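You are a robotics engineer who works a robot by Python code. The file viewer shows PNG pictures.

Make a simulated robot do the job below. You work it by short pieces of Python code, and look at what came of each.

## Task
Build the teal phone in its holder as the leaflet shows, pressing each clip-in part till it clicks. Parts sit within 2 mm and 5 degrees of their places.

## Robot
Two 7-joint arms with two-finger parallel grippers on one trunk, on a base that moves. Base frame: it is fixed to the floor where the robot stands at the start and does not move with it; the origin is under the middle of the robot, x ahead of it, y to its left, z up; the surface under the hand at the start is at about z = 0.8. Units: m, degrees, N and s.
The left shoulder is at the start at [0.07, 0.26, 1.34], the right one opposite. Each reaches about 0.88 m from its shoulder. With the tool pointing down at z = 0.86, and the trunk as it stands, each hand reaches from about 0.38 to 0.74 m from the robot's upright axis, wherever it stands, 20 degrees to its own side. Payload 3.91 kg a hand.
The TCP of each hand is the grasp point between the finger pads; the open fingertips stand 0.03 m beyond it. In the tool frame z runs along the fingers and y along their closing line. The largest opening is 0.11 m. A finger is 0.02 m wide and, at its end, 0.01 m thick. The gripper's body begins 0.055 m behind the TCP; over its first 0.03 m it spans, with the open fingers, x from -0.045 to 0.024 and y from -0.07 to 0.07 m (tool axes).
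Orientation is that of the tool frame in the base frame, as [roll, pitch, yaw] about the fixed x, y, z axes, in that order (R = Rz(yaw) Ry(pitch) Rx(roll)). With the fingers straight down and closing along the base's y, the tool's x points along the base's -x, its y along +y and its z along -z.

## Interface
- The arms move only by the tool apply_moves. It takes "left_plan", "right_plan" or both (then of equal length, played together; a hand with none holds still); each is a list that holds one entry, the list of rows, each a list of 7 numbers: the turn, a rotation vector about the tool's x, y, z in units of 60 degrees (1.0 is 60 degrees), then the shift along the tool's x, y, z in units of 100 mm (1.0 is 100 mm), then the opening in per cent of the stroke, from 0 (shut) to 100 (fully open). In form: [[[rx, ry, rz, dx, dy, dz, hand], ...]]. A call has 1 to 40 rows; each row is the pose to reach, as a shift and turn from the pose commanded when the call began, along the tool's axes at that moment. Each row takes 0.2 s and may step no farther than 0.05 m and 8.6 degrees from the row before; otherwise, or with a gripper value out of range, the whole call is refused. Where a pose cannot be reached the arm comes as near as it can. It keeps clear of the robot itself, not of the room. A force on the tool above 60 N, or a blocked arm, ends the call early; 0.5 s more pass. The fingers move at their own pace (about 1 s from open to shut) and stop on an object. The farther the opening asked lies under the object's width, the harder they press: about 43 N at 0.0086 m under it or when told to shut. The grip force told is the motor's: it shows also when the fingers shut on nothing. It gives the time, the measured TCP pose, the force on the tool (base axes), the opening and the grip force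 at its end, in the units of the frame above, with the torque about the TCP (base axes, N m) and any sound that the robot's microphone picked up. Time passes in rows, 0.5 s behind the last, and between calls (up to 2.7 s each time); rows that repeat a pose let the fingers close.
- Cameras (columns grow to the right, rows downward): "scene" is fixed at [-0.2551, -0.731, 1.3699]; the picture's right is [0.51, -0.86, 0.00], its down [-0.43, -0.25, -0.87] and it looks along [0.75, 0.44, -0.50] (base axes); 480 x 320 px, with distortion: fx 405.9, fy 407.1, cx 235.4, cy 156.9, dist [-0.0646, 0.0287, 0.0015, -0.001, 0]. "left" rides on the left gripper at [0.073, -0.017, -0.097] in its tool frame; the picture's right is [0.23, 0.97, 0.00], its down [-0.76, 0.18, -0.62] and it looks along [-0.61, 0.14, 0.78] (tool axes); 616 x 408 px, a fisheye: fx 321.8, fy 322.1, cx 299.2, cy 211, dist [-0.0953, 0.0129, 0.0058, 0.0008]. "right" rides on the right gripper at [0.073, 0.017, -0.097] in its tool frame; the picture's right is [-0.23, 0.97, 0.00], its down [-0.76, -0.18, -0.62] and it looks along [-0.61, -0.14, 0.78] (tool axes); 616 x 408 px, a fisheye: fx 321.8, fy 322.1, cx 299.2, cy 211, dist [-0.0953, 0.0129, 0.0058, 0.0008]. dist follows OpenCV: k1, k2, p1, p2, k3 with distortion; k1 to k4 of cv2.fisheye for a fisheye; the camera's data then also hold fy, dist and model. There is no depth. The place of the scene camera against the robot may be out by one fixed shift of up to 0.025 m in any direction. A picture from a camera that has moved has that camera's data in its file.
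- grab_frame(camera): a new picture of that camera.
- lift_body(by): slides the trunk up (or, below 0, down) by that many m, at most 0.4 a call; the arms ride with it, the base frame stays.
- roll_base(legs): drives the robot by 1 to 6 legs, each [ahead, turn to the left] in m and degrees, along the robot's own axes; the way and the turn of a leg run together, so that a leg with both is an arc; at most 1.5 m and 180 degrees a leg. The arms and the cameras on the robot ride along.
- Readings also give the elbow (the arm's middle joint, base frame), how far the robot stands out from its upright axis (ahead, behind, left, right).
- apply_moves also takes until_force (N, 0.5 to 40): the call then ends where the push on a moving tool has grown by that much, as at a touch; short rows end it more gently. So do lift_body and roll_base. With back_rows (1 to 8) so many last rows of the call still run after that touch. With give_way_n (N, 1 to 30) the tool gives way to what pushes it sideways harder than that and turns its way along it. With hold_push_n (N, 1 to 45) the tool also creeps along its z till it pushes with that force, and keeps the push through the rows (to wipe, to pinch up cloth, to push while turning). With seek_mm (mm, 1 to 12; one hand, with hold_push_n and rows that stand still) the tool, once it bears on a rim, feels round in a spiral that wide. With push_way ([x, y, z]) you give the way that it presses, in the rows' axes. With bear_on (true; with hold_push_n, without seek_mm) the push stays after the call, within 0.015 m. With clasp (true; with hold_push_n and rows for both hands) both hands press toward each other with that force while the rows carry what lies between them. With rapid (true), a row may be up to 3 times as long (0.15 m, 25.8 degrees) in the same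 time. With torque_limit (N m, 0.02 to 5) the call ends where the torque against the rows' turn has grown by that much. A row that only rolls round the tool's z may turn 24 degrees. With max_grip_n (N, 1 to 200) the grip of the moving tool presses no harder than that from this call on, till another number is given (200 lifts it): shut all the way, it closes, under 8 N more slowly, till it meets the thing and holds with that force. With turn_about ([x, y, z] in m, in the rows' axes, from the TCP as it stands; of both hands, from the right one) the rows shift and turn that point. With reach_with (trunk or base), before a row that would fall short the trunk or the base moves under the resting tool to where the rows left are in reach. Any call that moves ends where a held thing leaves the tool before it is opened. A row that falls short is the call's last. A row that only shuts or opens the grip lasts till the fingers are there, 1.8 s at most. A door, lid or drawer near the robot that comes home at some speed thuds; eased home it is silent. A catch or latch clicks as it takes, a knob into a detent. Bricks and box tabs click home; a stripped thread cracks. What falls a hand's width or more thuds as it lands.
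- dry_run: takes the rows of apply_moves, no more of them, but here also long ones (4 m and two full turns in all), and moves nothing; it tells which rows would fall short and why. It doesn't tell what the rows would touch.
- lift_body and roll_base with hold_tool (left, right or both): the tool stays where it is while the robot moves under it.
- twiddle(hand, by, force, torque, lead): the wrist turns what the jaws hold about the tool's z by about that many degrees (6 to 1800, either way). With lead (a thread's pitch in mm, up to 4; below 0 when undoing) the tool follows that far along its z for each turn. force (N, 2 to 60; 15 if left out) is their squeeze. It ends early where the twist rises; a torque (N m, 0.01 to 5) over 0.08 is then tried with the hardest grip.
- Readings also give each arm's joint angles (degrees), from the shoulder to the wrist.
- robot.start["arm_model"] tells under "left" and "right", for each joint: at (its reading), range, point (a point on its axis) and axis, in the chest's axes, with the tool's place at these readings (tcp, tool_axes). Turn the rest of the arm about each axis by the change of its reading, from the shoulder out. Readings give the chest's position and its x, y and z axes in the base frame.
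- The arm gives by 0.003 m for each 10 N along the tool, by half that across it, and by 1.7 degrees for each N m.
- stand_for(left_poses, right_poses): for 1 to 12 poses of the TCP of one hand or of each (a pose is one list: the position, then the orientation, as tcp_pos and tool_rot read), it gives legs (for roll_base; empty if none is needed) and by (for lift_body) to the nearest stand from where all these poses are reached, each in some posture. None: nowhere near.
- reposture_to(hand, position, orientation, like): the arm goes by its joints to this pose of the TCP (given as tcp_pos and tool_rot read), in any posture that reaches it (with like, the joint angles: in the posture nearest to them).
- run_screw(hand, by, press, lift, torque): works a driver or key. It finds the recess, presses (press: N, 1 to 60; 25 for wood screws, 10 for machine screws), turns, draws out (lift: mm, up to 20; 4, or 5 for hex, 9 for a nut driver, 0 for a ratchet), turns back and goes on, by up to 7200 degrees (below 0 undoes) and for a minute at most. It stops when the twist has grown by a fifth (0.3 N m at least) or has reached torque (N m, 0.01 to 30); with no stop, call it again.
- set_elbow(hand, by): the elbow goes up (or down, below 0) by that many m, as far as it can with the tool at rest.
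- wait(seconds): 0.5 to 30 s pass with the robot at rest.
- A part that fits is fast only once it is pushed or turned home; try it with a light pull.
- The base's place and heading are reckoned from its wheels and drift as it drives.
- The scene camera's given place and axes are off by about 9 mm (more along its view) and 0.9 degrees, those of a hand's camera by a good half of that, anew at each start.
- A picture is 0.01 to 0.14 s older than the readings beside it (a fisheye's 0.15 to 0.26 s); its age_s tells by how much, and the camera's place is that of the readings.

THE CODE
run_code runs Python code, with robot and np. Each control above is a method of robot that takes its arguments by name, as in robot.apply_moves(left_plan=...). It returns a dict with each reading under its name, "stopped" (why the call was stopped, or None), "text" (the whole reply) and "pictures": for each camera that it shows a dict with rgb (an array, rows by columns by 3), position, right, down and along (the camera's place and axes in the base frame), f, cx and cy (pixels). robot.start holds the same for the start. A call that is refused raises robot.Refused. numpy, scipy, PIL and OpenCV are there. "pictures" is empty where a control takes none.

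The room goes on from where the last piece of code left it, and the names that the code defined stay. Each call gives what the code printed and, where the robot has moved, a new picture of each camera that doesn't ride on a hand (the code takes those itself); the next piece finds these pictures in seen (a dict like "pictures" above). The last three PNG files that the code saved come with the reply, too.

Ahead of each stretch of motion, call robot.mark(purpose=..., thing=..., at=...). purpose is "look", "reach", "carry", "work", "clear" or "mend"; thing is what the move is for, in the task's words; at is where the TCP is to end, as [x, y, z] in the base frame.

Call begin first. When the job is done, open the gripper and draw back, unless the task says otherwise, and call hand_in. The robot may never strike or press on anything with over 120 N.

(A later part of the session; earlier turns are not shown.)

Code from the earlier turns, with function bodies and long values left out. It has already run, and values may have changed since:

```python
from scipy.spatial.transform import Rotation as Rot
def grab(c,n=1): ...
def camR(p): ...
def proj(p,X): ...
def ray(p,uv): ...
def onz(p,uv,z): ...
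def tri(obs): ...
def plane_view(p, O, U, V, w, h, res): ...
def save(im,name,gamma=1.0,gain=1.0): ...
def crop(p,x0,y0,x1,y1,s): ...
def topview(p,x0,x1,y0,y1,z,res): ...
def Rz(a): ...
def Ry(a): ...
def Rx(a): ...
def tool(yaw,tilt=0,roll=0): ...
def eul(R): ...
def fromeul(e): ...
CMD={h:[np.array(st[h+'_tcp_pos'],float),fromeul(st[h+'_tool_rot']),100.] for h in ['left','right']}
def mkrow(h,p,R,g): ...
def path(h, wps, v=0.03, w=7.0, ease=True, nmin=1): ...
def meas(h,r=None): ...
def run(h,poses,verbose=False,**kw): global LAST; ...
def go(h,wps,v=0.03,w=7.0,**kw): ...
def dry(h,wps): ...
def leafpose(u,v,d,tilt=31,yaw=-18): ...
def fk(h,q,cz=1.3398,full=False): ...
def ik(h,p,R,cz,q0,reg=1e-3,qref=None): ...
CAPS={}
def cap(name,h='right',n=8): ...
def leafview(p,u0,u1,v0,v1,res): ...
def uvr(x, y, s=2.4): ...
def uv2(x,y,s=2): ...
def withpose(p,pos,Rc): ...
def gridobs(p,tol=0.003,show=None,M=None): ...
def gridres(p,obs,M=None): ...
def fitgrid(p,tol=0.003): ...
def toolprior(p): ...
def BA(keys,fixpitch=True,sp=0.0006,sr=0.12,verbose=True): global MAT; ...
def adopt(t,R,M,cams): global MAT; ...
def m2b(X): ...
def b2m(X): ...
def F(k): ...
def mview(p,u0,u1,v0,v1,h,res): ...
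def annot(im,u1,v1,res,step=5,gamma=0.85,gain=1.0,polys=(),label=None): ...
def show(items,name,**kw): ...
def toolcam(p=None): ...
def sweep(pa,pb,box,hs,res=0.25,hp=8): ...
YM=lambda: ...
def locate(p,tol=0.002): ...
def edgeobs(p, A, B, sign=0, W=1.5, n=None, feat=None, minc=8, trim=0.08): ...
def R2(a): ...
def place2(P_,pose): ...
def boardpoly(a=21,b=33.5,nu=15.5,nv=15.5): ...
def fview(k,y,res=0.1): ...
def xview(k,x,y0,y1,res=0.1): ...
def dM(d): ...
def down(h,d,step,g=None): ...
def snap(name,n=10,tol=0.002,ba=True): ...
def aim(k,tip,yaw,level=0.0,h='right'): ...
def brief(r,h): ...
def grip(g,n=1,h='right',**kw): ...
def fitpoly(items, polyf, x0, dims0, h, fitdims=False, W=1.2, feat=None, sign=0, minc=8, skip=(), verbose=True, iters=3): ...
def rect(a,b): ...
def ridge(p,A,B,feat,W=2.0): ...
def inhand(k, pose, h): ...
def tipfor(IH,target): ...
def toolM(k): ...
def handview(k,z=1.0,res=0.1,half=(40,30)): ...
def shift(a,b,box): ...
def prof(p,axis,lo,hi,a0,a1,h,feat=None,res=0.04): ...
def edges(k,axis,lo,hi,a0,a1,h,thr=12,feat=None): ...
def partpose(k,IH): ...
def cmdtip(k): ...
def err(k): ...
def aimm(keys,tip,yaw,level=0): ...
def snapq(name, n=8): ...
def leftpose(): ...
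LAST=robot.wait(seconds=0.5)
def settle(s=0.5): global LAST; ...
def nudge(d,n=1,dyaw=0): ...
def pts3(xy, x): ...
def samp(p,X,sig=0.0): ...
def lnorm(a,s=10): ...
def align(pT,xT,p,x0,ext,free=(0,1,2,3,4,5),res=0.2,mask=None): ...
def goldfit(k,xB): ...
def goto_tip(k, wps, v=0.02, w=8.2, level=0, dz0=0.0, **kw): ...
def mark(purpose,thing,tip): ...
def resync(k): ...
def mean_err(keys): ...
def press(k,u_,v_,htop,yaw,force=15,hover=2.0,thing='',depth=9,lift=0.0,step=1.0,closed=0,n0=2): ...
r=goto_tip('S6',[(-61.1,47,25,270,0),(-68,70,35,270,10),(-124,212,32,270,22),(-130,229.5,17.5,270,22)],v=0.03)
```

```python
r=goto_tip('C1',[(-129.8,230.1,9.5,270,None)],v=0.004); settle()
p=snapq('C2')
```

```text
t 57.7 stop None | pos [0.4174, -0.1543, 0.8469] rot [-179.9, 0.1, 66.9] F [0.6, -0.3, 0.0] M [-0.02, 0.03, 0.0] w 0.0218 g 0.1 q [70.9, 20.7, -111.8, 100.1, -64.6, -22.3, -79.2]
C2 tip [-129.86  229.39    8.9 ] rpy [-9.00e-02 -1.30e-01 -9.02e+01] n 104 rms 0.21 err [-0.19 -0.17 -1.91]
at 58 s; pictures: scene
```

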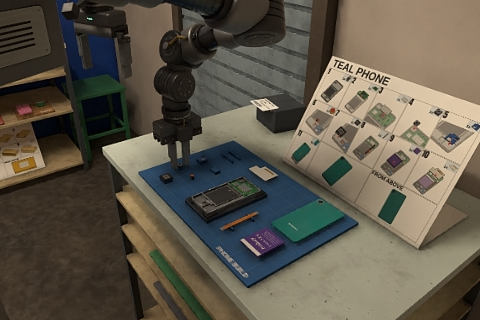

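```python
r=grip(0,max_grip_n=10); settle()
p=snapq('C3')
show([(F('C3'),(-145,-115,215,245),11,0.045),(F('S6'),(-62,-32,62,92),17.5,0.045)],'a.png',gamma=0.6)
edges('C3',1,218,242,-134,-126,11,thr=6); edges('C3',0,-140,-120,234.5,236,11,thr=6)
for k in ('S5','S6'):
    edges(k,1,64,90,-52,-42,17.5); edges(k,0,-60,-34,73,81,17.5)
edges('V2',1,64,90,-52,-42,17.5); edges('V2',0,-60,-34,73,81,17.5);edges('B5',1,64,90,-52,-42,17.5); edges('B5',0,-60,-34,73,81,17.5)
```

```text
t 59.3 stop None | pos [0.4178, -0.1544, 0.8467] rot [-179.8, 0.0, 66.9] F [0.0, -1.5, 1.2] M [0.02, 0.04, -0.03] w 0.0122 g 10.1 q [70.9, 20.8, -111.7, 100.0, -64.5, -22.2, -79.4]
   extra {'left_mean force': [-0.19, -0.13, -0.02], 'right_mean force': [-0.02, 0.07, 0.5]}
C3 tip [-129.42  229.42    8.79] rpy [ -0.16  -0.11 -90.18] n 104 rms 0.2 err [ 0.25 -0.14 -2.02]
C3 v @-134..-126 h11 cam(303,130): [(223.85, 11), (225.48, -21), (231.39, 28), (231.45, 23), (233.56, -53), (236.06, -17), (237.46, 11), (240.83, 17)]
C3 u @234.5..236 h11 cam(-113,130): [(-137.91, -31), (-135.78, -33), (-132.22, 6), (-122.9, 65)]
S5 v @-52..-42 h17.5 cam(120,141): [(68.98, 59), (70.14, -78), (71.68, 81), (84.08, -18), (84.8, 22), (86.36, -130), (87.55, -16), (88.27, 24)]
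S5 u @73..81 h17.5 cam(-44,141): [(-57.61, 12), (-55.86, -22), (-55.0, 75), (-53.99, -70), (-53.13, 41), (-39.77, -13), (-39.02, 28), (-37.25, -138), (-36.25, 33)]
S6 v @-52..-42 h17.5 cam(120,138): [(64.5, 12), (68.92, 61), (70.14, -91), (71.77, 80), (84.06, -17), (84.7, 28), (86.36, -128), (87.58, -20), (88.27, 26)]
S6 u @73..81 h17.5 cam(-45,138): [(-55.13, 75), (-54.03, -76), (-53.14, 39), (-39.72, -15), (-38.98, 25), (-37.25, -132), (-36.29, 32)]
V2 v @-52..-42 h17.5 cam(7,168): [(66.33, -32), (67.99, 45), (69.29, -14), (81.72, -17), (84.47, 43), (86.54, -51)]
V2 u @73..81 h17.5 cam(-113,168): [(-56.27, -29), (-54.74, 30), (-40.84, -12), (-38.35, 40), (-36.11, -51)]
B5 v @-52..-42 h17.5 cam(122,147): [(68.94, 15), (69.75, -66), (71.36, 82), (83.58, -17), (84.52, 21), (85.95, -141), (88.3, 23)]
B5 u @73..81 h17.5 cam(-46,147): [(-58.55, -18), (-53.83, -20), (-52.91, 36), (-50.13, 15), (-39.35, -26), (-38.63, 33), (-36.87, -123), (-35.92, 15)]
at 60 s; pictures: scene, a.png
```

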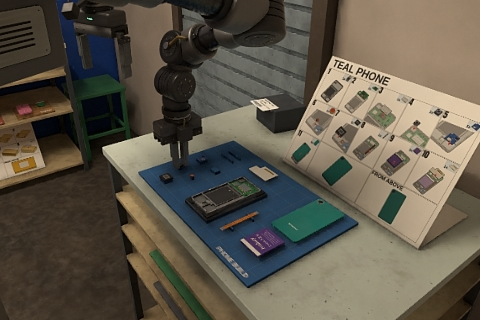

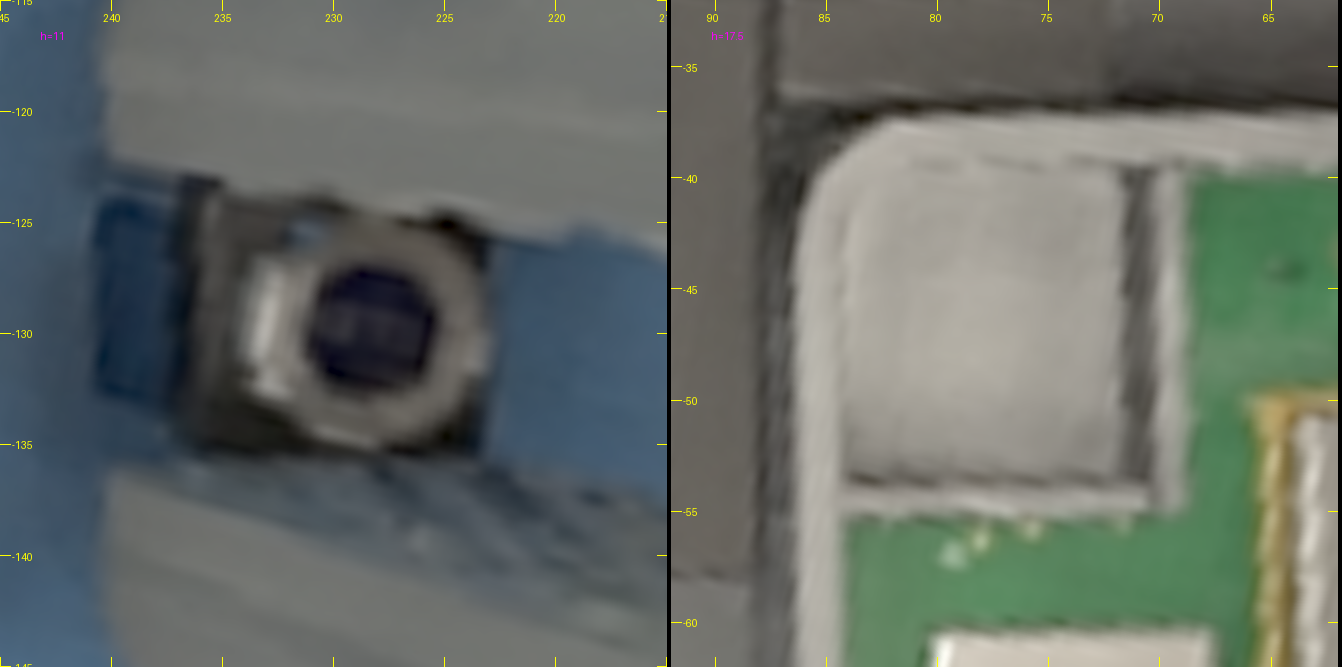

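```python
IH=inhand('C3',[-129.38,229.6,-0.18],11); print(IH)
TC=[-46.8,77.05,0.1]
tp_,yw=tipfor(IH,TC); yw%=360
mark('carry','camera module',[*tp_,19.0])
e=mean_err(['C1','C2','C3'])-err('C3'); print(e)
r=goto_tip('C3',[(-129.4,229.4,19,270,0),(-122,215,30,270,0),(-54,92,31,270,0),(tp_[0]-e[0],tp_[1]-e[1],25,yw,0),(tp_[0]-e[0],tp_[1]-e[1],19.5-e[2],yw,0)],v=0.025,max_grip_n=4); settle()
p=snapq('C4'); print('part',partpose('C4',IH).round(2)); print('slip',shift(handview('C3',2.2),handview('C4',2.2),(245,335,355,465)))
show([(F('C4'),(-62,-32,62,92),partpose('C4',IH)[3],0.045),(F('C4'),(-62,-32,62,92),18,0.045)],'a.png',gamma=0.6)
edges('C4',1,80,90,-125,-90,18.4);edges('C4',0,-186,-174,58,76,18.4);
```

```text
[-1.82103072e-01  3.85087435e-02  8.99982541e+01  2.20966386e+00]
[-0.27284457  0.21813674  0.27403977]
t 62.3 stop None | pos [0.4332, -0.3281, 0.8587] rot [-179.8, 0.1, 66.9] F [0.0, 0.4, 0.0] M [-0.04, 0.02, 0.02] w 0.0127 g 4.9 q [74.3, 44.5, -113.9, 101.5, -57.5, -17.4, -102.8]
C4 tip [-46.59  75.43  19.97] rpy [-6.000e-02  1.000e-02 -9.012e+01] n 96 rms 0.25 err [ 0.22 -1.36 -1.29]
part [-46.55  75.61  -0.12  22.17]
slip (0.891, array([ 0.19, -0.24]), [[1.0120999813079834, 0.02879999950528145], [-0.01679999940097332, 0.9965000152587891]])
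C4 v @-125..-90 h18.4 cam(148,141): [(83.72, 82), (86.44, -77), (89.05, -19)]
C4 u @58..76 h18.4 cam(-30,141): [(-183.52, 41), (-181.34, -73), (-175.04, 50)]
at 63 s; pictures: scene, a.png
```

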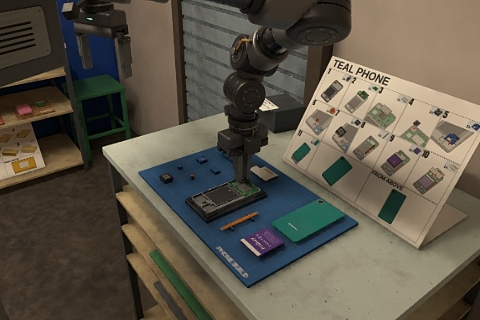

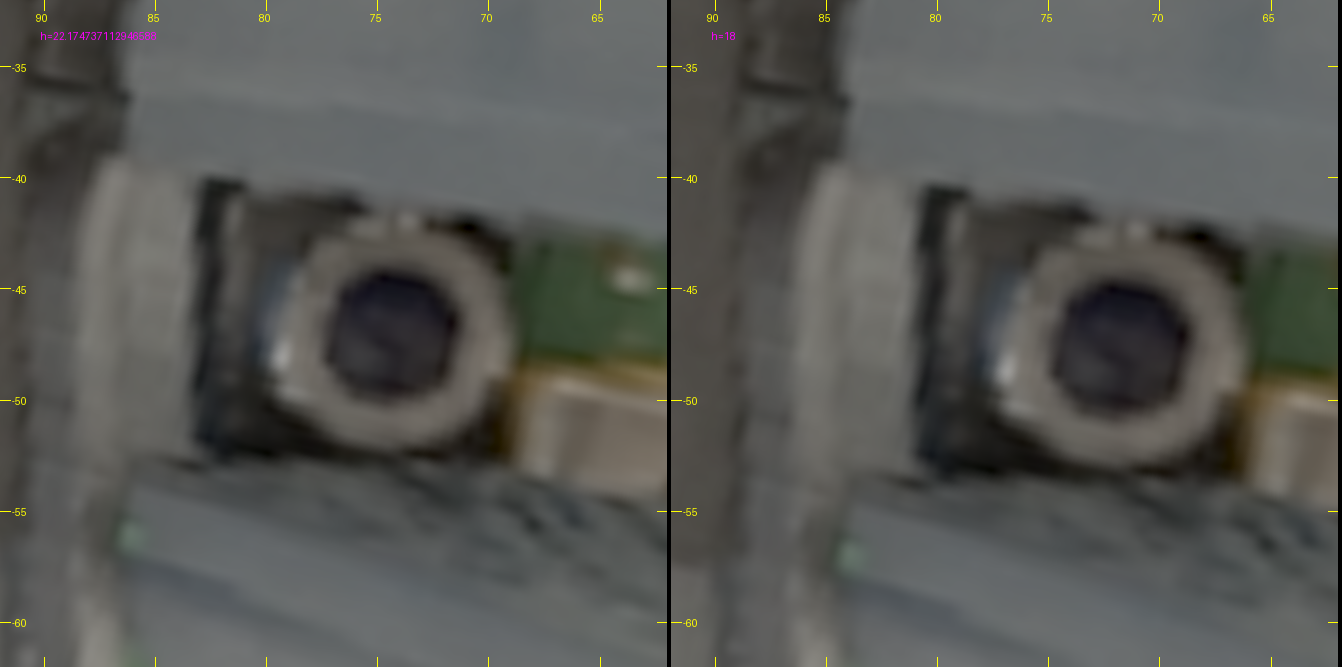

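```python
IH[0]+=0.2
nudge([-0.2,1.65,-1.0],n=1)
p=snapq('C5'); print('part',partpose('C5',IH).round(2))
```

```text
t 63.5 stop None | pos [0.4342, -0.326, 0.8575] rot [-179.8, 0.0, 66.9] F [0.3, -0.3, 0.9] M [-0.02, 0.01, 0.01] w 0.0127 g 5.3 q [74.1, 44.2, -113.9, 101.2, -57.4, -17.5, -102.6]
   after wait [0.4342, -0.326, 0.8576] [-0.02, -0.25, 0.29]
C5 tip [-46.78  77.72  18.93] rpy [-5.00e-02  3.00e-02 -9.01e+01] n 96 rms 0.24 err [ 0.23 -0.72 -1.32]
part [-46.74  77.7   -0.1   21.14]
at 64 s; pictures: scene
```

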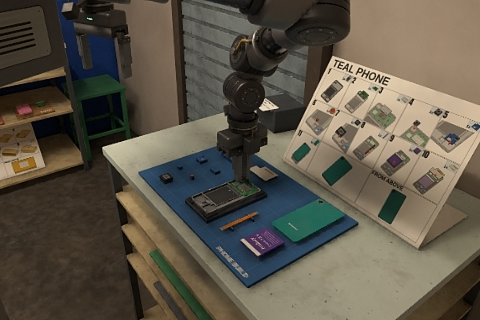

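```python
r=grip(17/1.1); settle()
p=snapq('C6')
show([(F('C6'),(-62,-32,62,92),16,0.045),(F('C6'),(-62,-32,62,92),18.3,0.045)],'a.png',gamma=0.6)
```

```text
t 65.9 stop None | pos [0.4347, -0.3261, 0.8576] rot [-179.8, 0.0, 66.9] F [-0.2, -0.4, 0.0] M [0.01, 0.0, 0.02] w 0.0188 g 0.1 q [74.1, 44.2, -113.8, 101.1, -57.4, -17.3, -102.8]
   extra {'left_mean force': [0.04, -0.08, 0.11], 'right_mean force': [-0.05, -0.22, 0.01]}
C6 tip [-46.11  77.77  18.72] rpy [ -0.13   0.1  -90.07] n 95 rms 0.24 err [ 0.9  -0.67 -1.53]
at 66 s; pictures: scene, a.png
```

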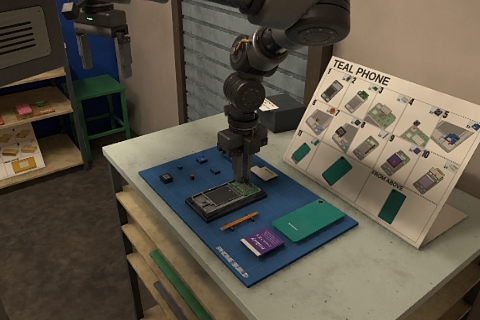

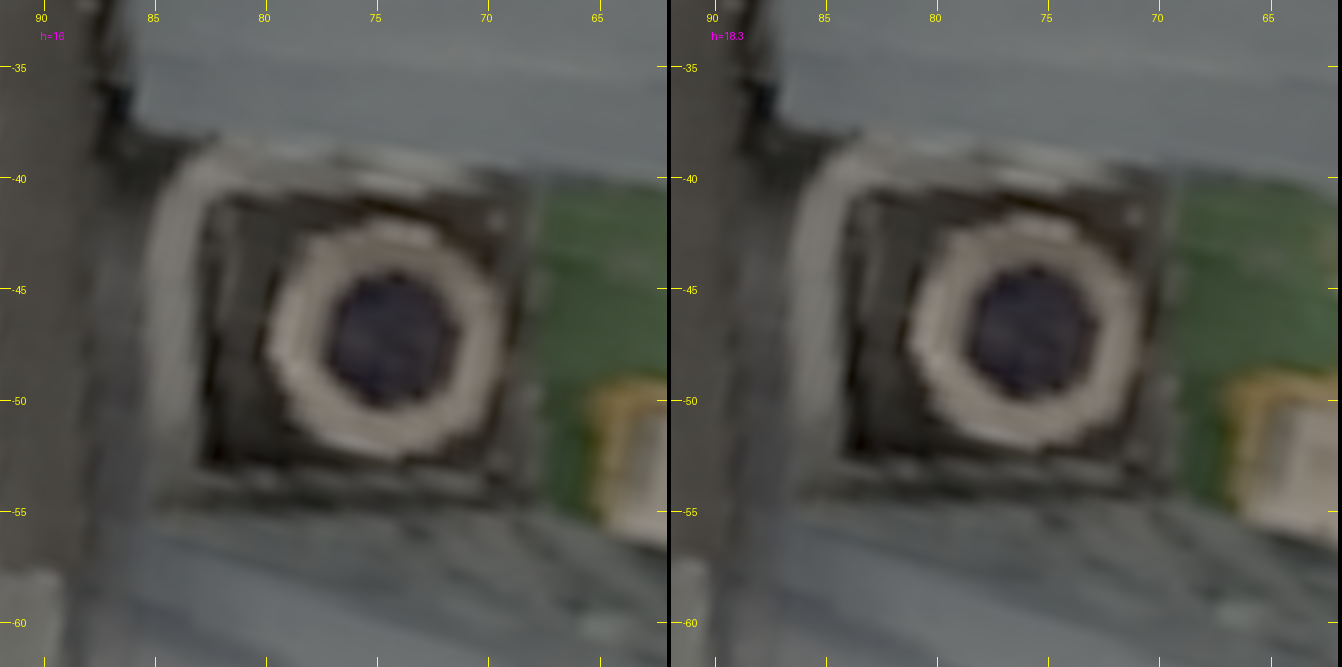

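```python
mark('work','camera module',[-51,73,18.5])
e=mean_err(['C4','C5','C6'])-err('C6')
r=goto_tip('C6',[(-46.3,77.7,24,270,18),(-51-e[0],73-e[1],25,270,0)],v=0.004,max_grip_n=30); settle()
p=snapq('C7')
show([(F('C7'),(-62,-32,62,92),18.3,0.045)],'a.png',gamma=0.6)
```

```text
t 68.4 stop None | pos [0.4283, -0.3292, 0.8631] rot [-179.7, -0.1, 67.3] F [0.3, -0.2, -0.6] M [-0.02, -0.01, 0.0] w 0.0001 g 33.4 q [74.5, 45.3, -113.8, 103.1, -57.9, -17.8, -102.5]
C7 tip [-51.11  73.05  24.56] rpy [ -0.15   0.16 -89.76] n 102 rms 0.23 err [ 0.34 -0.86 -1.96]
at 69 s; pictures: scene, a.png
```

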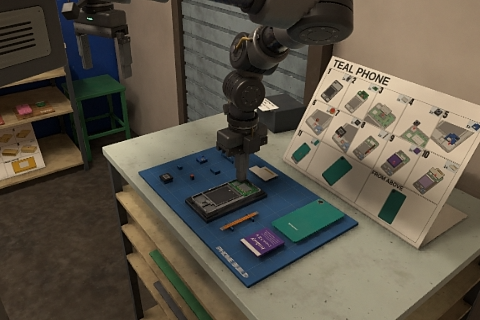

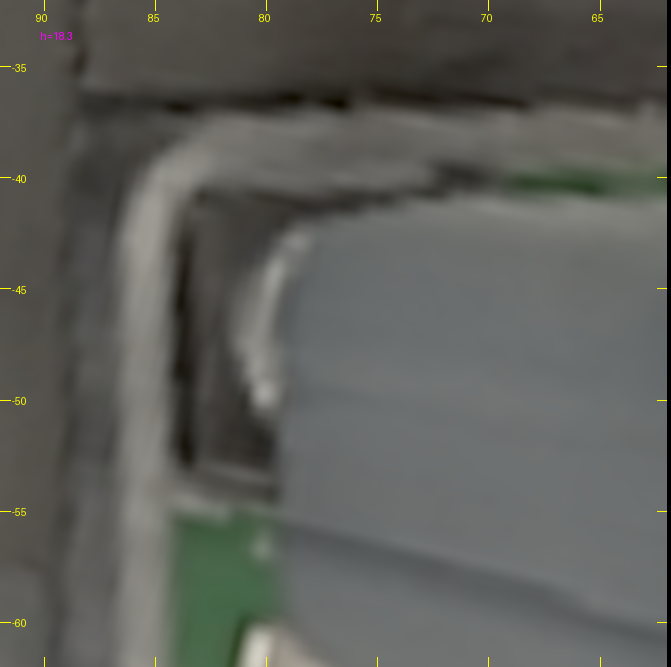

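```python
r=run('right',down('right',13,0.8),until_force=12); settle(); brief(LAST,'right')
p=snapq('C8')
show([(F('C8'),(-62,-32,62,92),18.3,0.045)],'a.png',gamma=0.6)
```

```text
t 72.6 stop stopped in row 16 (right hand): the force on the tool changed by as much as was asked; the commanded pose now lies on the row's line, as far along as the tool got | pos [0.4279, -0.3299, 0.8565] rot [-179.7, -0.1, 67.3] F [-1.3, -1.0, 4.0] M [-0.02, 0.06, 0.0] w 0.0001 g 33.1 q [73.6, 45.0, -113.8, 102.1, -57.2, -18.0, -103.2]
   extra {'heard': 'snap'}
t 73.1 stop None | pos [0.4279, -0.3299, 0.8564] rot [-179.7, 0.0, 67.3] F [-2.1, -1.7, 4.3] M [-0.02, 0.01, 0.01] w 0.0001 g 34.1 q [73.7, 45.0, -113.8, 102.1, -57.3, -18.0, -103.2]
   extra {'left_mean force': [0.12, -0.18, -0.1], 'right_mean force': [-2.24, -0.54, 3.44]}
C8 tip [-51.82  72.71  18.03] rpy [-2.200e-01  4.000e-02 -8.973e+01] n 93 rms 0.23 err [-0.7  -0.55 -0.43]
at 73 s; pictures: scene, a.png
```

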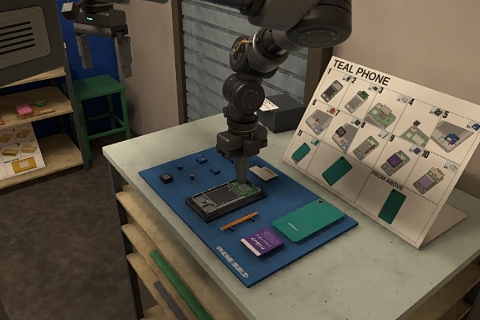

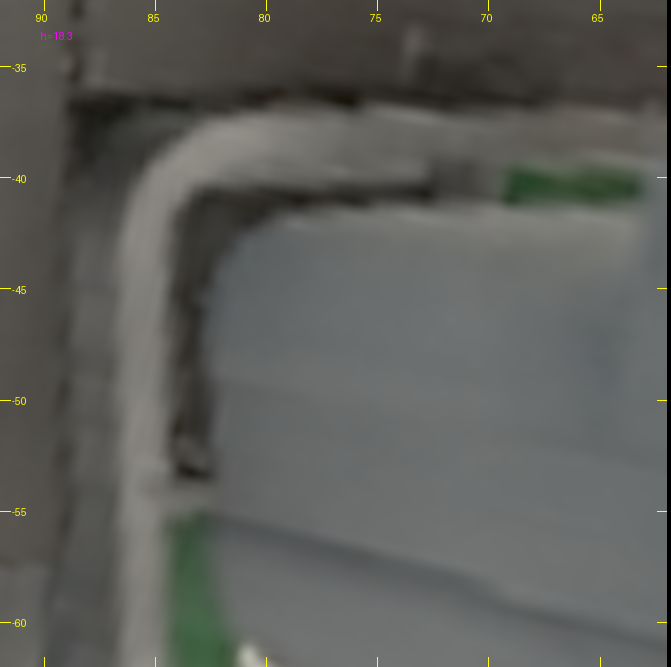

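```python
box=(-85,-45,210,250)
show([(F(k),box,9,0.055) for k in ('C1','S1')],'a.png',gamma=0.7)
print(sweep(F('C1'),F('S1'),(-78,-60,225,237),np.arange(6,12,.05),res=0.15))
box=(-187,-147,10,62)
show([(F(k),box,17,0.07) for k in ('V2','C7')],'b.png',gamma=0.9)
show([(F(k),box,17,0.07) for k in ('V1','B14')],'c.png',gamma=0.9)
```

```text
(9.5, 0.742)
at 73 s; pictures: a.png, b.png, c.png
```

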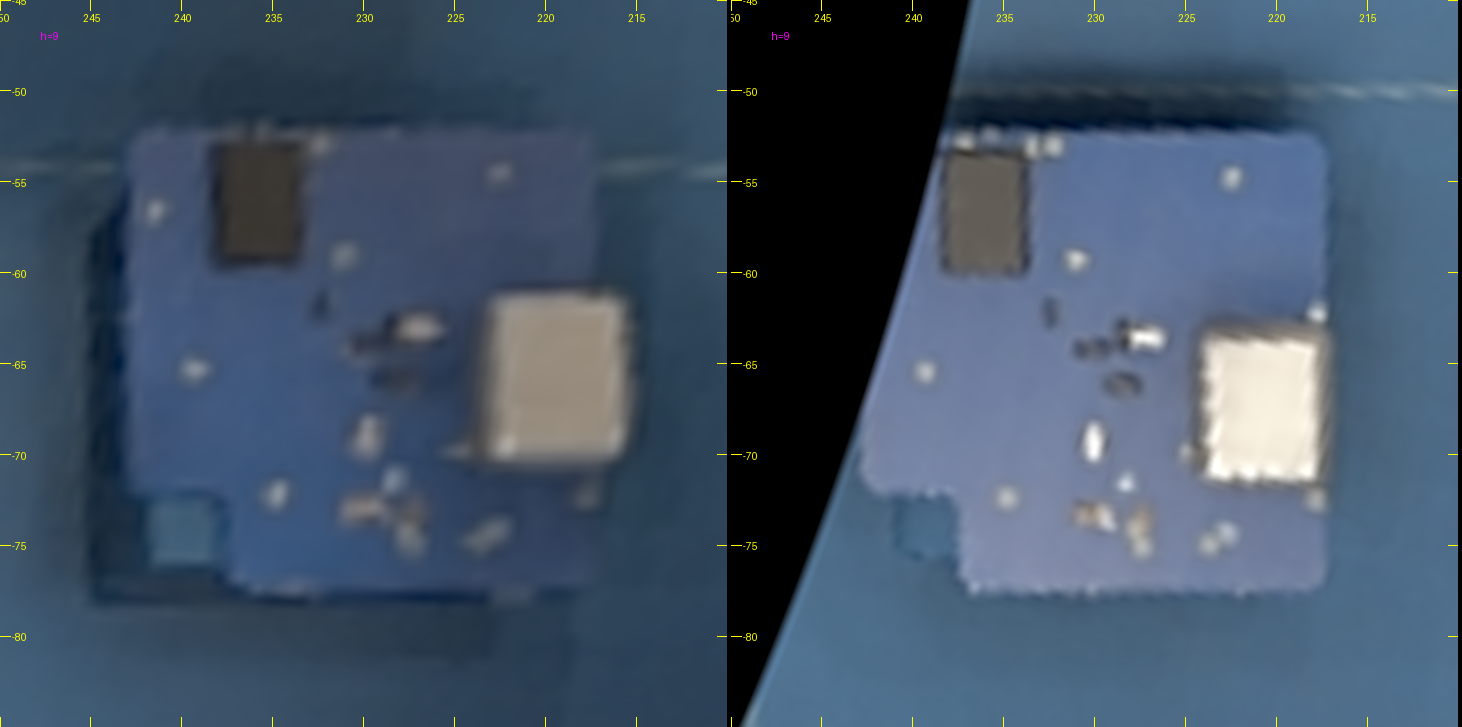

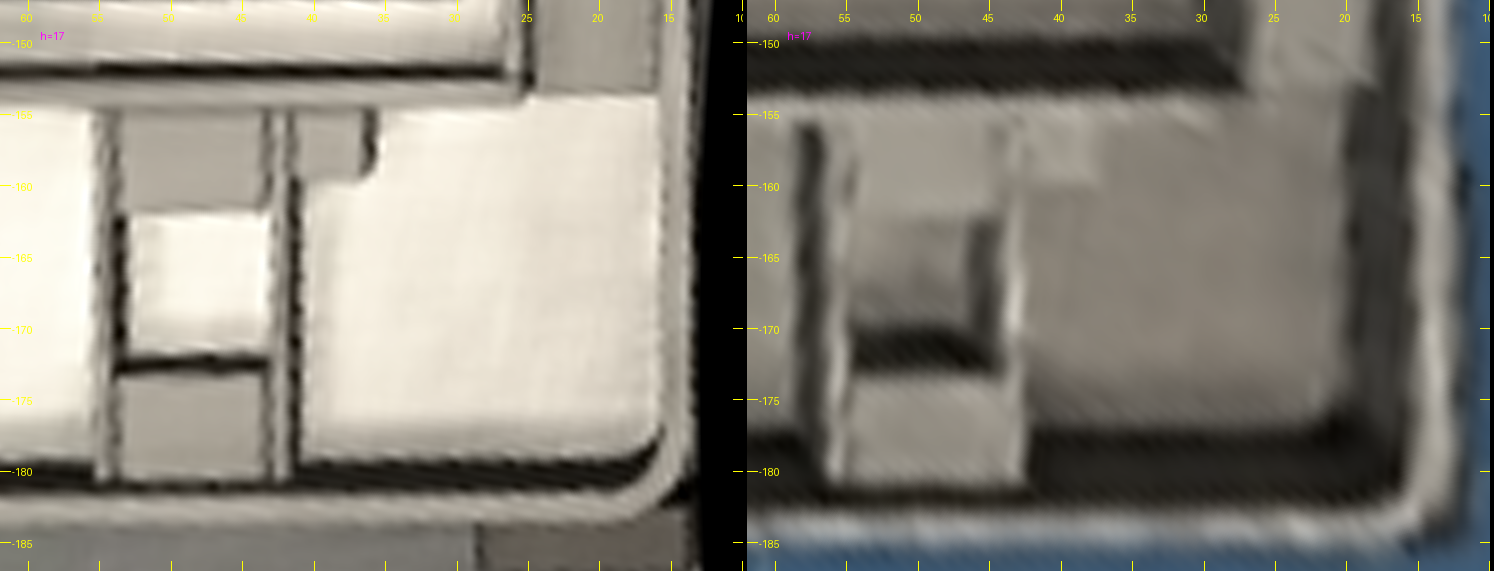

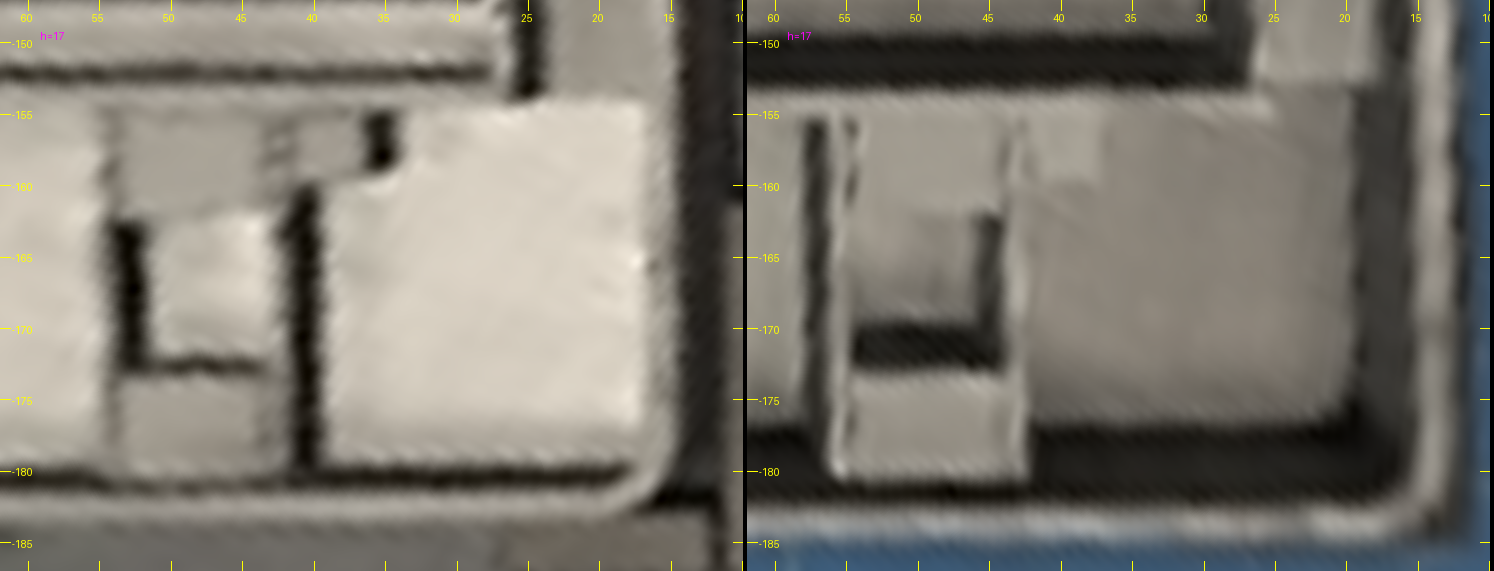

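```python
mark('reach','blue charging board',[-65,230,8])
r=goto_tip('C8',[(-51.8,72.7,27,270,0),(-54,95,36,270,14),(-64,212,32,270,34),(-65,230,17,270,34)],v=0.03)
settle(); p=snapq('U1')
def subpoly(a=12.7,b=12.7,nu=5.5,nv=5.5): return boardpoly(a,b,nu,nv)
show([(F('U1'),(-85,-45,210,250),9,0.045)],'a.png',gamma=0.7,polys=[(place2(subpoly(),[-64.9,230,90]),(255,0,0))])
```

```text
t 75.6 stop None | pos [0.4764, -0.1789, 0.8547] rot [-179.9, -0.1, 66.9] F [0.3, 0.1, -0.5] M [-0.01, -0.02, 0.0] w 0.0342 g 0.1 q [72.9, 22.5, -109.4, 90.2, -63.8, -15.8, -90.2]
U1 tip [-64.47 230.29  16.47] rpy [ 7.000e-02 -0.000e+00 -9.022e+01] n 99 rms 0.2 err [-0.17 -0.26 -0.96]
at 76 s; pictures: scene, a.png
```

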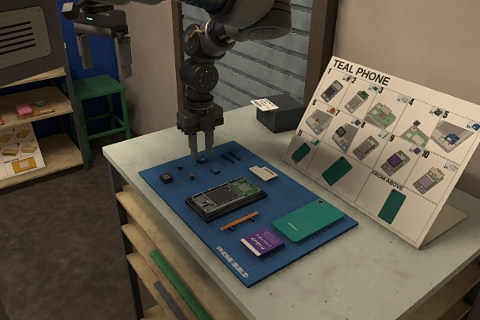

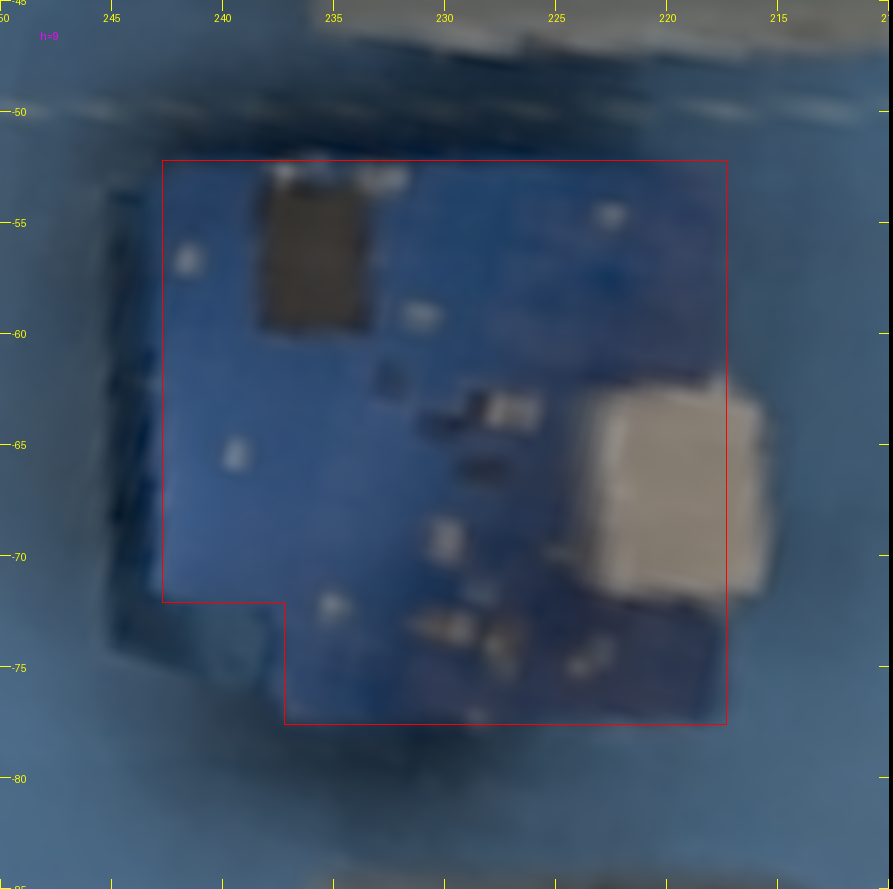

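```python
r=goto_tip('U1',[(-64.95,228.3,8.1,270,None)],v=0.004); settle()
p=snapq('U2')
```

```text
t 77.2 stop None | pos [0.4748, -0.1797, 0.8464] rot [-180.0, 0.0, 67.4] F [0.1, 1.1, 0.2] M [-0.03, 0.02, -0.01] w 0.0342 g 0.0 q [72.1, 22.5, -109.9, 89.3, -62.9, -16.2, -91.5]
U2 tip [-65.58 228.16   7.78] rpy [ 8.000e-02 -2.000e-02 -8.971e+01] n 92 rms 0.18 err [-0.8  -0.41 -1.28]
at 78 s; pictures: scene
```

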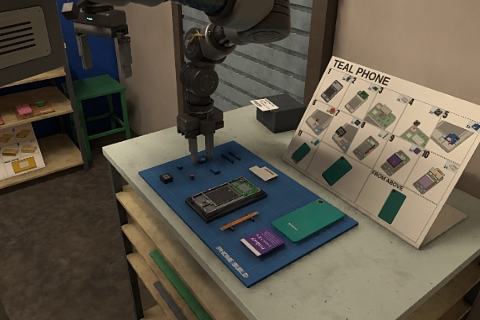

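```python
r=grip(0,max_grip_n=10); settle()
p=snapq('U3')
XU=np.array([-64.95,230,90,9,0,0])
mk=lambda a,b:~((a<-4)&(b>-4)&(b<8.5))&~((a>6.5)&(b>6.5))
xu1=align(F('S1'),XU,F('U2'),XU,(-11,7,-10.5,10.5),free=(0,1,2),mask=mk,res=0.15)
xu=align(F('U2'),XU,F('U3'),XU+[-0.5,0,0,0,0,0],(-11,11.5,-10,9),free=(0,1,2),res=0.15)
show([(F(k),(-85,-45,210,250),9,0.055) for k in ('U2','U3')],'a.png',gamma=0.6,polys=[(place2(subpoly(12.8,12.65),xu[:3]),(255,0,0))])
```

```text
t 78.9 stop None | pos [0.4763, -0.181, 0.8454] rot [-179.9, -0.1, 67.4] F [-0.2, 0.5, 0.7] M [0.01, 0.0, 0.01] w 0.0247 g 11.0 q [72.0, 22.5, -109.9, 89.2, -62.8, -16.1, -91.7]
   extra {'left_mean force': [0.03, 0.12, 0.05], 'right_mean force': [-0.38, 0.09, -0.09]}
U3 tip [-65.2  228.2    7.29] rpy [ 4.000e-02 -3.000e-02 -8.974e+01] n 93 rms 0.2 err [-0.42 -0.36 -1.78]
align [-64.94 229.91  90.14   9.  ] slopes [0. 0.] rms 0.062 / 0.124
align [-65.32 229.71  90.29   9.  ] slopes [0. 0.] rms 0.061 / 0.112
at 79 s; pictures: scene, a.png
```

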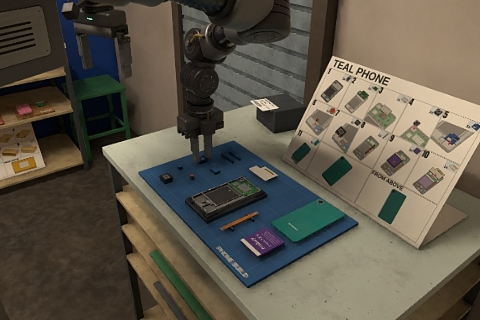

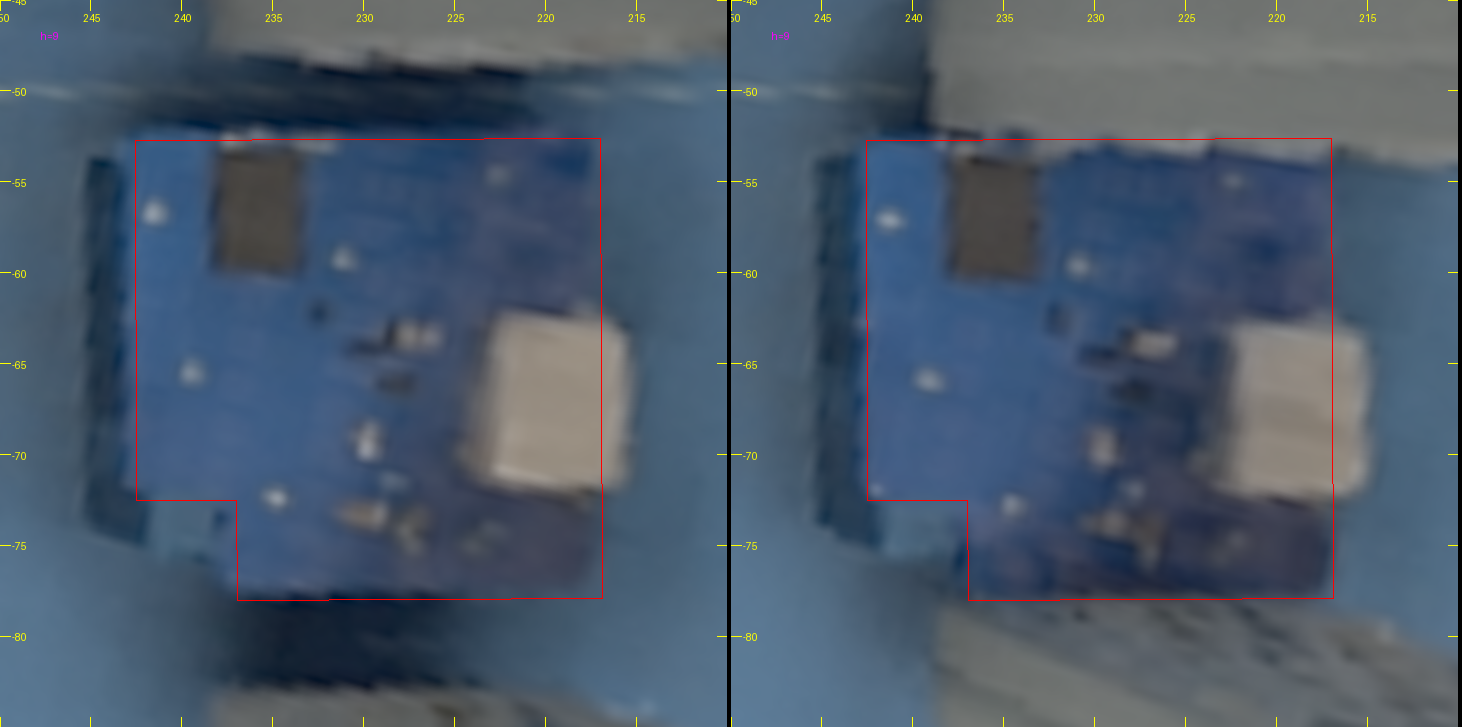

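```python
IH=inhand('U3',[-65.27,229.85,90.28],9.2); print(IH)
TU=[-168.2,29.0,0.1]
tp_,yw=tipfor(IH,TU); yw%=360; print(tp_,yw)
mark('carry','blue charging board',[*tp_,19.0])
r=goto_tip('U3',[(-65.2,228.2,17,270.3,0),(-72,215,31,264,0),(-160,45,33,187,0),(*tp_,27,yw,0),(*tp_,21,yw,0)],v=0.025); settle()
p=snapq('U4'); print('part',partpose('U4',IH).round(2)); print('slip',shift(handview('U3',1.8),handview('U4',1.8),(200,290,400,520)))
save(np.rot90(crop(CAPS['U4'],0,0,616,408,2.4),2),'a.png',0.8)
show([(F('U4'),(-190,-140,5,65),17.5,0.05)],'b.png',gamma=0.8)
```

```text
[-1.64908950e+00 -5.76004665e-02  1.80018284e+02  1.91342481e+00]
[-169.84900567   28.94004765] 180.08171552044777
t 82.7 stop None | pos [0.3024, -0.3213, 0.8604] rot [179.9, -0.1, -23.0] F [-0.7, 0.7, 0.4] M [0.01, -0.02, 0.04] w 0.0246 g 11.3 q [61.3, 53.0, -107.0, 123.8, -64.0, -36.0, -2.0]
U4 tip [-170.21   30.04   21.22] rpy [9.0000e-02 2.0000e-01 1.7995e+02] n 92 rms 0.2 err [-0.78  0.74 -1.55]
part [-1.6856e+02  3.0100e+01 -3.0000e-02  2.3140e+01]
slip (0.682, array([ 1.09, -3.27]), [[0.8324000239372253, -0.0608999989926815], [-0.0038999998942017555, 1.0211999416351318]])
at 83 s; pictures: scene, a.png, b.png
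```

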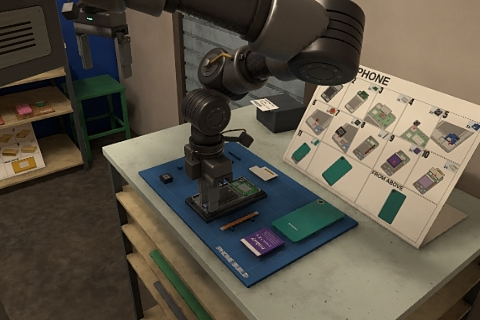

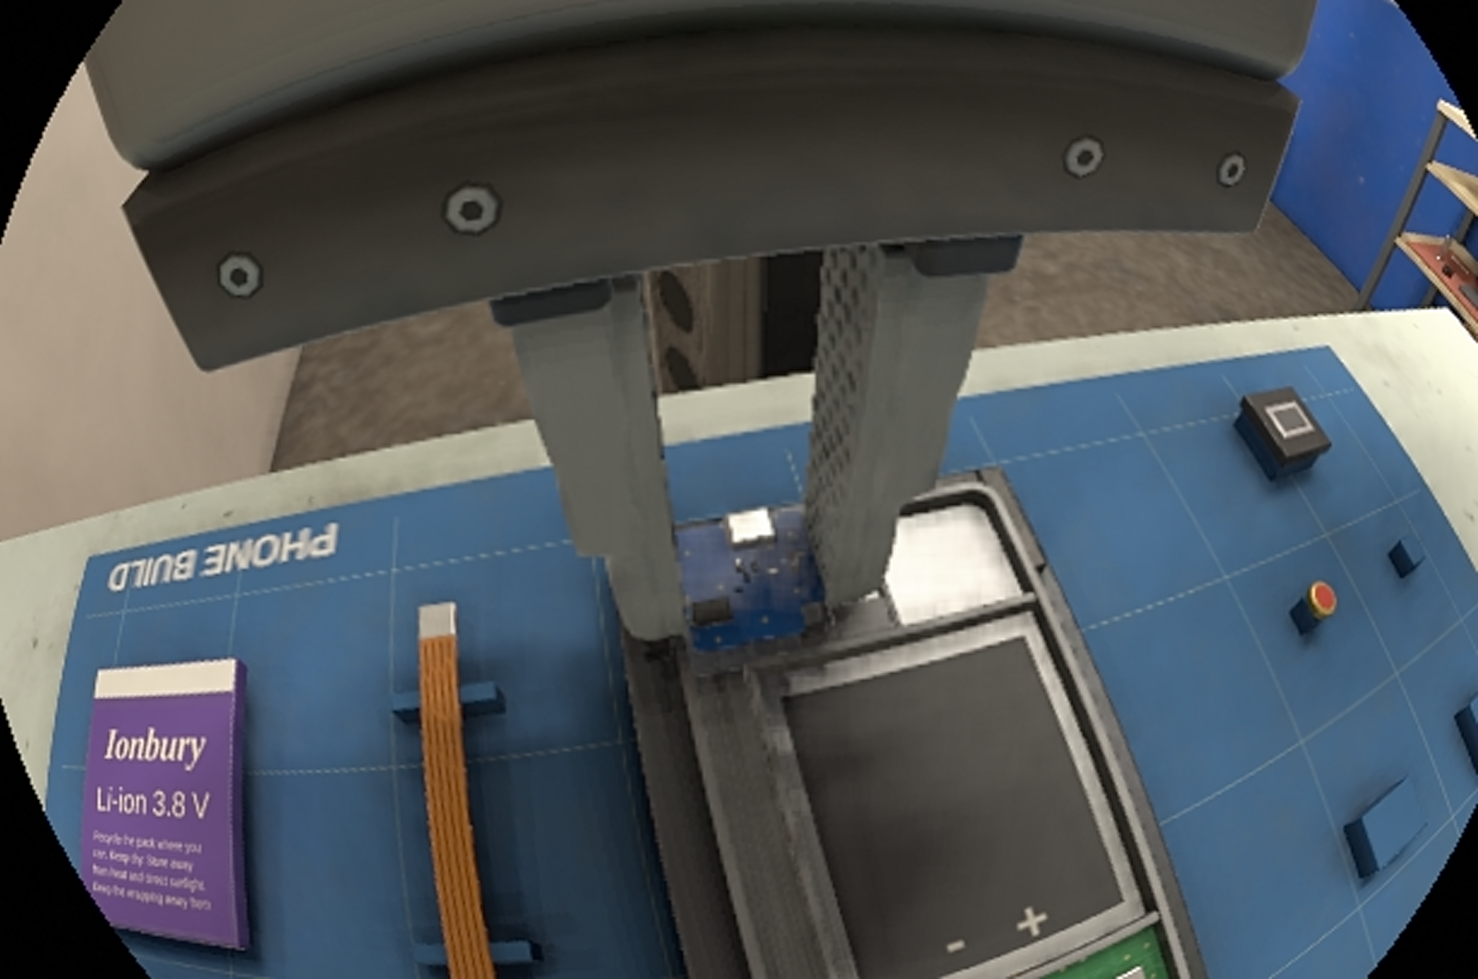

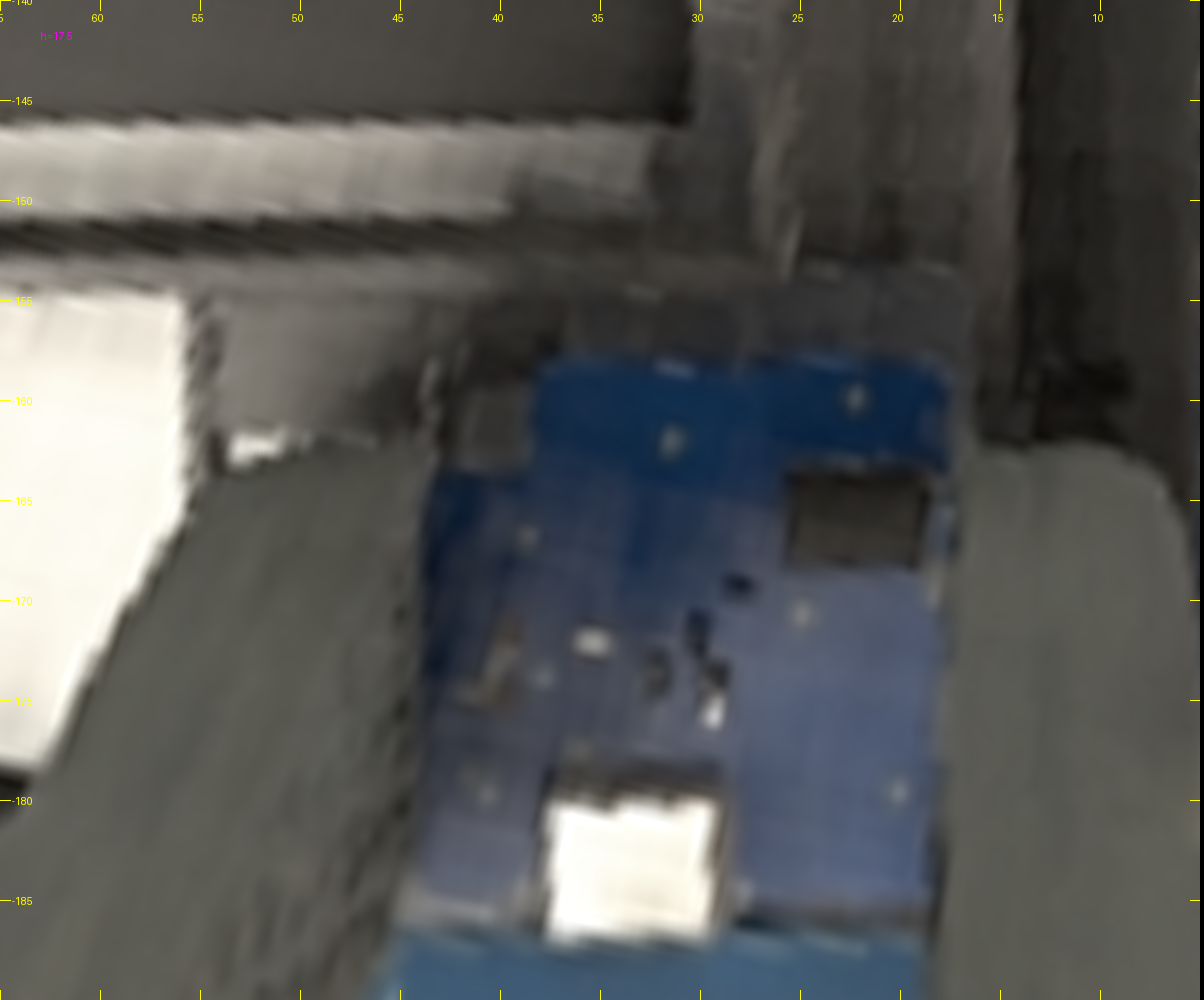

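```python
for k in ('V2','U4'):
    edges(k,1,79,88,-150,-110,18.4); edges(k,1,11,28,-150,-132,18.4,thr=5); edges(k,0,-186,-176,64,76,18.4); edges(k,0,-157,-149,58,78,17.5); edges(k,1,34,57,-158.5,-155.5,17,thr=6); edges(k,0,-86,-78,30,48,17.5); print()
edges('V2',1,11,57,-171,-163,17); edges('V2',0,-163,-150,37.5,40.5,17);edges('V2',0,-183,-150,27,34,17.5)
pp=partpose('U4',IH)
xu=align(F('U2'),XU,F('U4'),[*pp,0,0],(-11,11.5,-10,9),free=(0,1,2),res=0.15)
edges('U4',0,-160,-150,19,34,pp[3],thr=4,feat=[-1,0,1]); edges('U4',0,-186,-176,20,26,pp[3],thr=4,feat=[-1,0,1]); edges('U4',1,14,45,-160.5,-157,pp[3],thr=4,feat=[-1,0,1])
```

```text
V2 v @-150..-110 h18.4 cam(7,168): [(81.16, -86), (83.83, 74), (85.77, -28)]
V2 v @-150..-132 h18.4 cam(7,168): [(11.85, 29), (12.94, -9), (13.77, 155), (15.54, -66), (16.46, 39), (18.06, 5), (22.25, -7), (24.41, -104), (25.37, 126), (26.22, -8), (26.93, 92)]
V2 u @64..76 h18.4 cam(-113,168): [(-182.96, 59), (-181.09, -111), (-178.63, 147), (-176.43, 27)]
V2 u @58..78 h17.5 cam(-113,168): [(-154.29, -88), (-152.65, -90), (-151.27, 113), (-149.81, -13)]
V2 v @-158.5..-155.5 h17 cam(7,168): [(35.63, -237), (36.7, 136), (37.89, -6), (41.15, -75), (42.11, 101), (42.86, -68), (43.77, 86), (53.64, -85), (55.37, 63), (55.53, 108)]
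V2 u @30..48 h17.5 cam(-113,168): [(-84.13, -52), (-83.05, 55), (-81.74, -16), (-80.81, 14)]

U4 v @-150..-110 h18.4 cam(14,143): [(81.41, -137), (84.29, 113), (86.25, -53)]
U4 v @-150..-132 h18.4 cam(14,143): [(12.1, -5), (13.28, -7), (14.23, 57), (16.3, -12), (19.95, -6), (21.76, 7), (25.99, 12), (26.94, -5)]
U4 u @64..76 h18.4 cam(-98,143): [(-182.68, 26), (-181.04, -71), (-177.62, 144)]
U4 u @58..78 h17.5 cam(-98,143): [(-154.78, -108), (-152.93, -87), (-150.83, 126)]
U4 v @-158.5..-155.5 h17 cam(14,143): [(36.89, -14), (41.72, 18), (42.96, 11), (43.71, -10), (44.6, 12), (45.34, 11), (49.64, 8), (54.07, -38), (55.98, 145)]
U4 u @30..48 h17.5 cam(-98,143): []

V2 v @-171..-163 h17 cam(7,168): [(13.6, 281), (15.94, 85), (38.57, -24), (40.89, -181), (41.87, 122), (43.14, 108), (50.61, -16), (53.08, -191), (54.25, 115), (55.47, 131)]
V2 u @37.5..40.5 h17 cam(-113,168): [(-159.86, -54), (-155.23, -42), (-154.19, 57), (-152.61, -158), (-151.4, 198)]
V2 u @27..34 h17.5 cam(-113,168): [(-182.85, 37), (-181.37, -132), (-178.88, 123), (-176.33, 38), (-154.53, -90), (-152.5, -173), (-151.3, 139)]
align [-168.95   30.04    1.32   23.14] slopes [0. 0.] rms 0.121 / 0.112
U4 u @19..34 h23.136585512427935 cam(-98,143): [(-159.67, 9), (-155.33, -24)]
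U4 u @20..26 h23.136585512427935 cam(-98,143): [(-182.84, -23), (-180.95, 20)]
U4 v @-160.5..-157 h23.136585512427935 cam(14,143): [(17.4, 21), (21.23, -5), (22.5, 6), (25.41, 5), (30.0, -10), (31.29, 9), (37.35, -26)]
at 83 s; pictures: none, as the robot has not moved
```

```python
IH[0]-=0.05
TU=[-167.85,29.2,0.1]
print('part',partpose('U4',IH).round(2))
pp=partpose('U4',IH)
nudge([TU[0]-pp[0],TU[1]-pp[1],-2.0],n=1)
p=snapq('U5'); print('part',partpose('U5',IH).round(2))
r=grip(0.5,max_grip_n=4); settle()
p=snapq('U6'); print('part',partpose('U6',IH).round(2))
```

```text
part [-1.6851e+02  3.0100e+01 -3.0000e-02  2.3140e+01]
t 83.7 stop None | pos [0.3014, -0.3216, 0.8595] rot [179.9, -0.1, -23.0] F [-0.2, 0.0, 0.3] M [0.01, 0.03, 0.03] w 0.0246 g 11.2 q [61.1, 53.0, -107.0, 123.5, -63.8, -36.1, -2.5]
   after wait [0.3014, -0.3215, 0.8595] [-0.01, 0.07, -0.23]
U5 tip [-170.11   29.97   19.48] rpy [1.0000e-01 2.1000e-01 1.7997e+02] n 93 rms 0.2 err [-1.34  1.57 -1.3 ]
part [-1.6841e+02  3.0030e+01 -2.0000e-02  2.1390e+01]
t 84.8 stop None | pos [0.3016, -0.3216, 0.8593] rot [179.9, 0.0, -22.9] F [0.3, -0.2, -1.1] M [0.0, -0.03, 0.01] w 0.0248 g 5.6 q [61.1, 53.0, -107.0, 123.5, -63.7, -36.0, -2.6]
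   extra {'left_mean force': [-0.06, -0.06, 0.12], 'right_mean force': [0.19, 0.23, 0.03]}
U6 tip [-169.92   29.89   19.29] rpy [1.0000e-01 1.9000e-01 1.7997e+02] n 93 rms 0.21 err [-1.15  1.49 -1.49]
part [-1.6822e+02  2.9950e+01 -1.0000e-02  2.1200e+01]
at 85 s; pictures: scene
```

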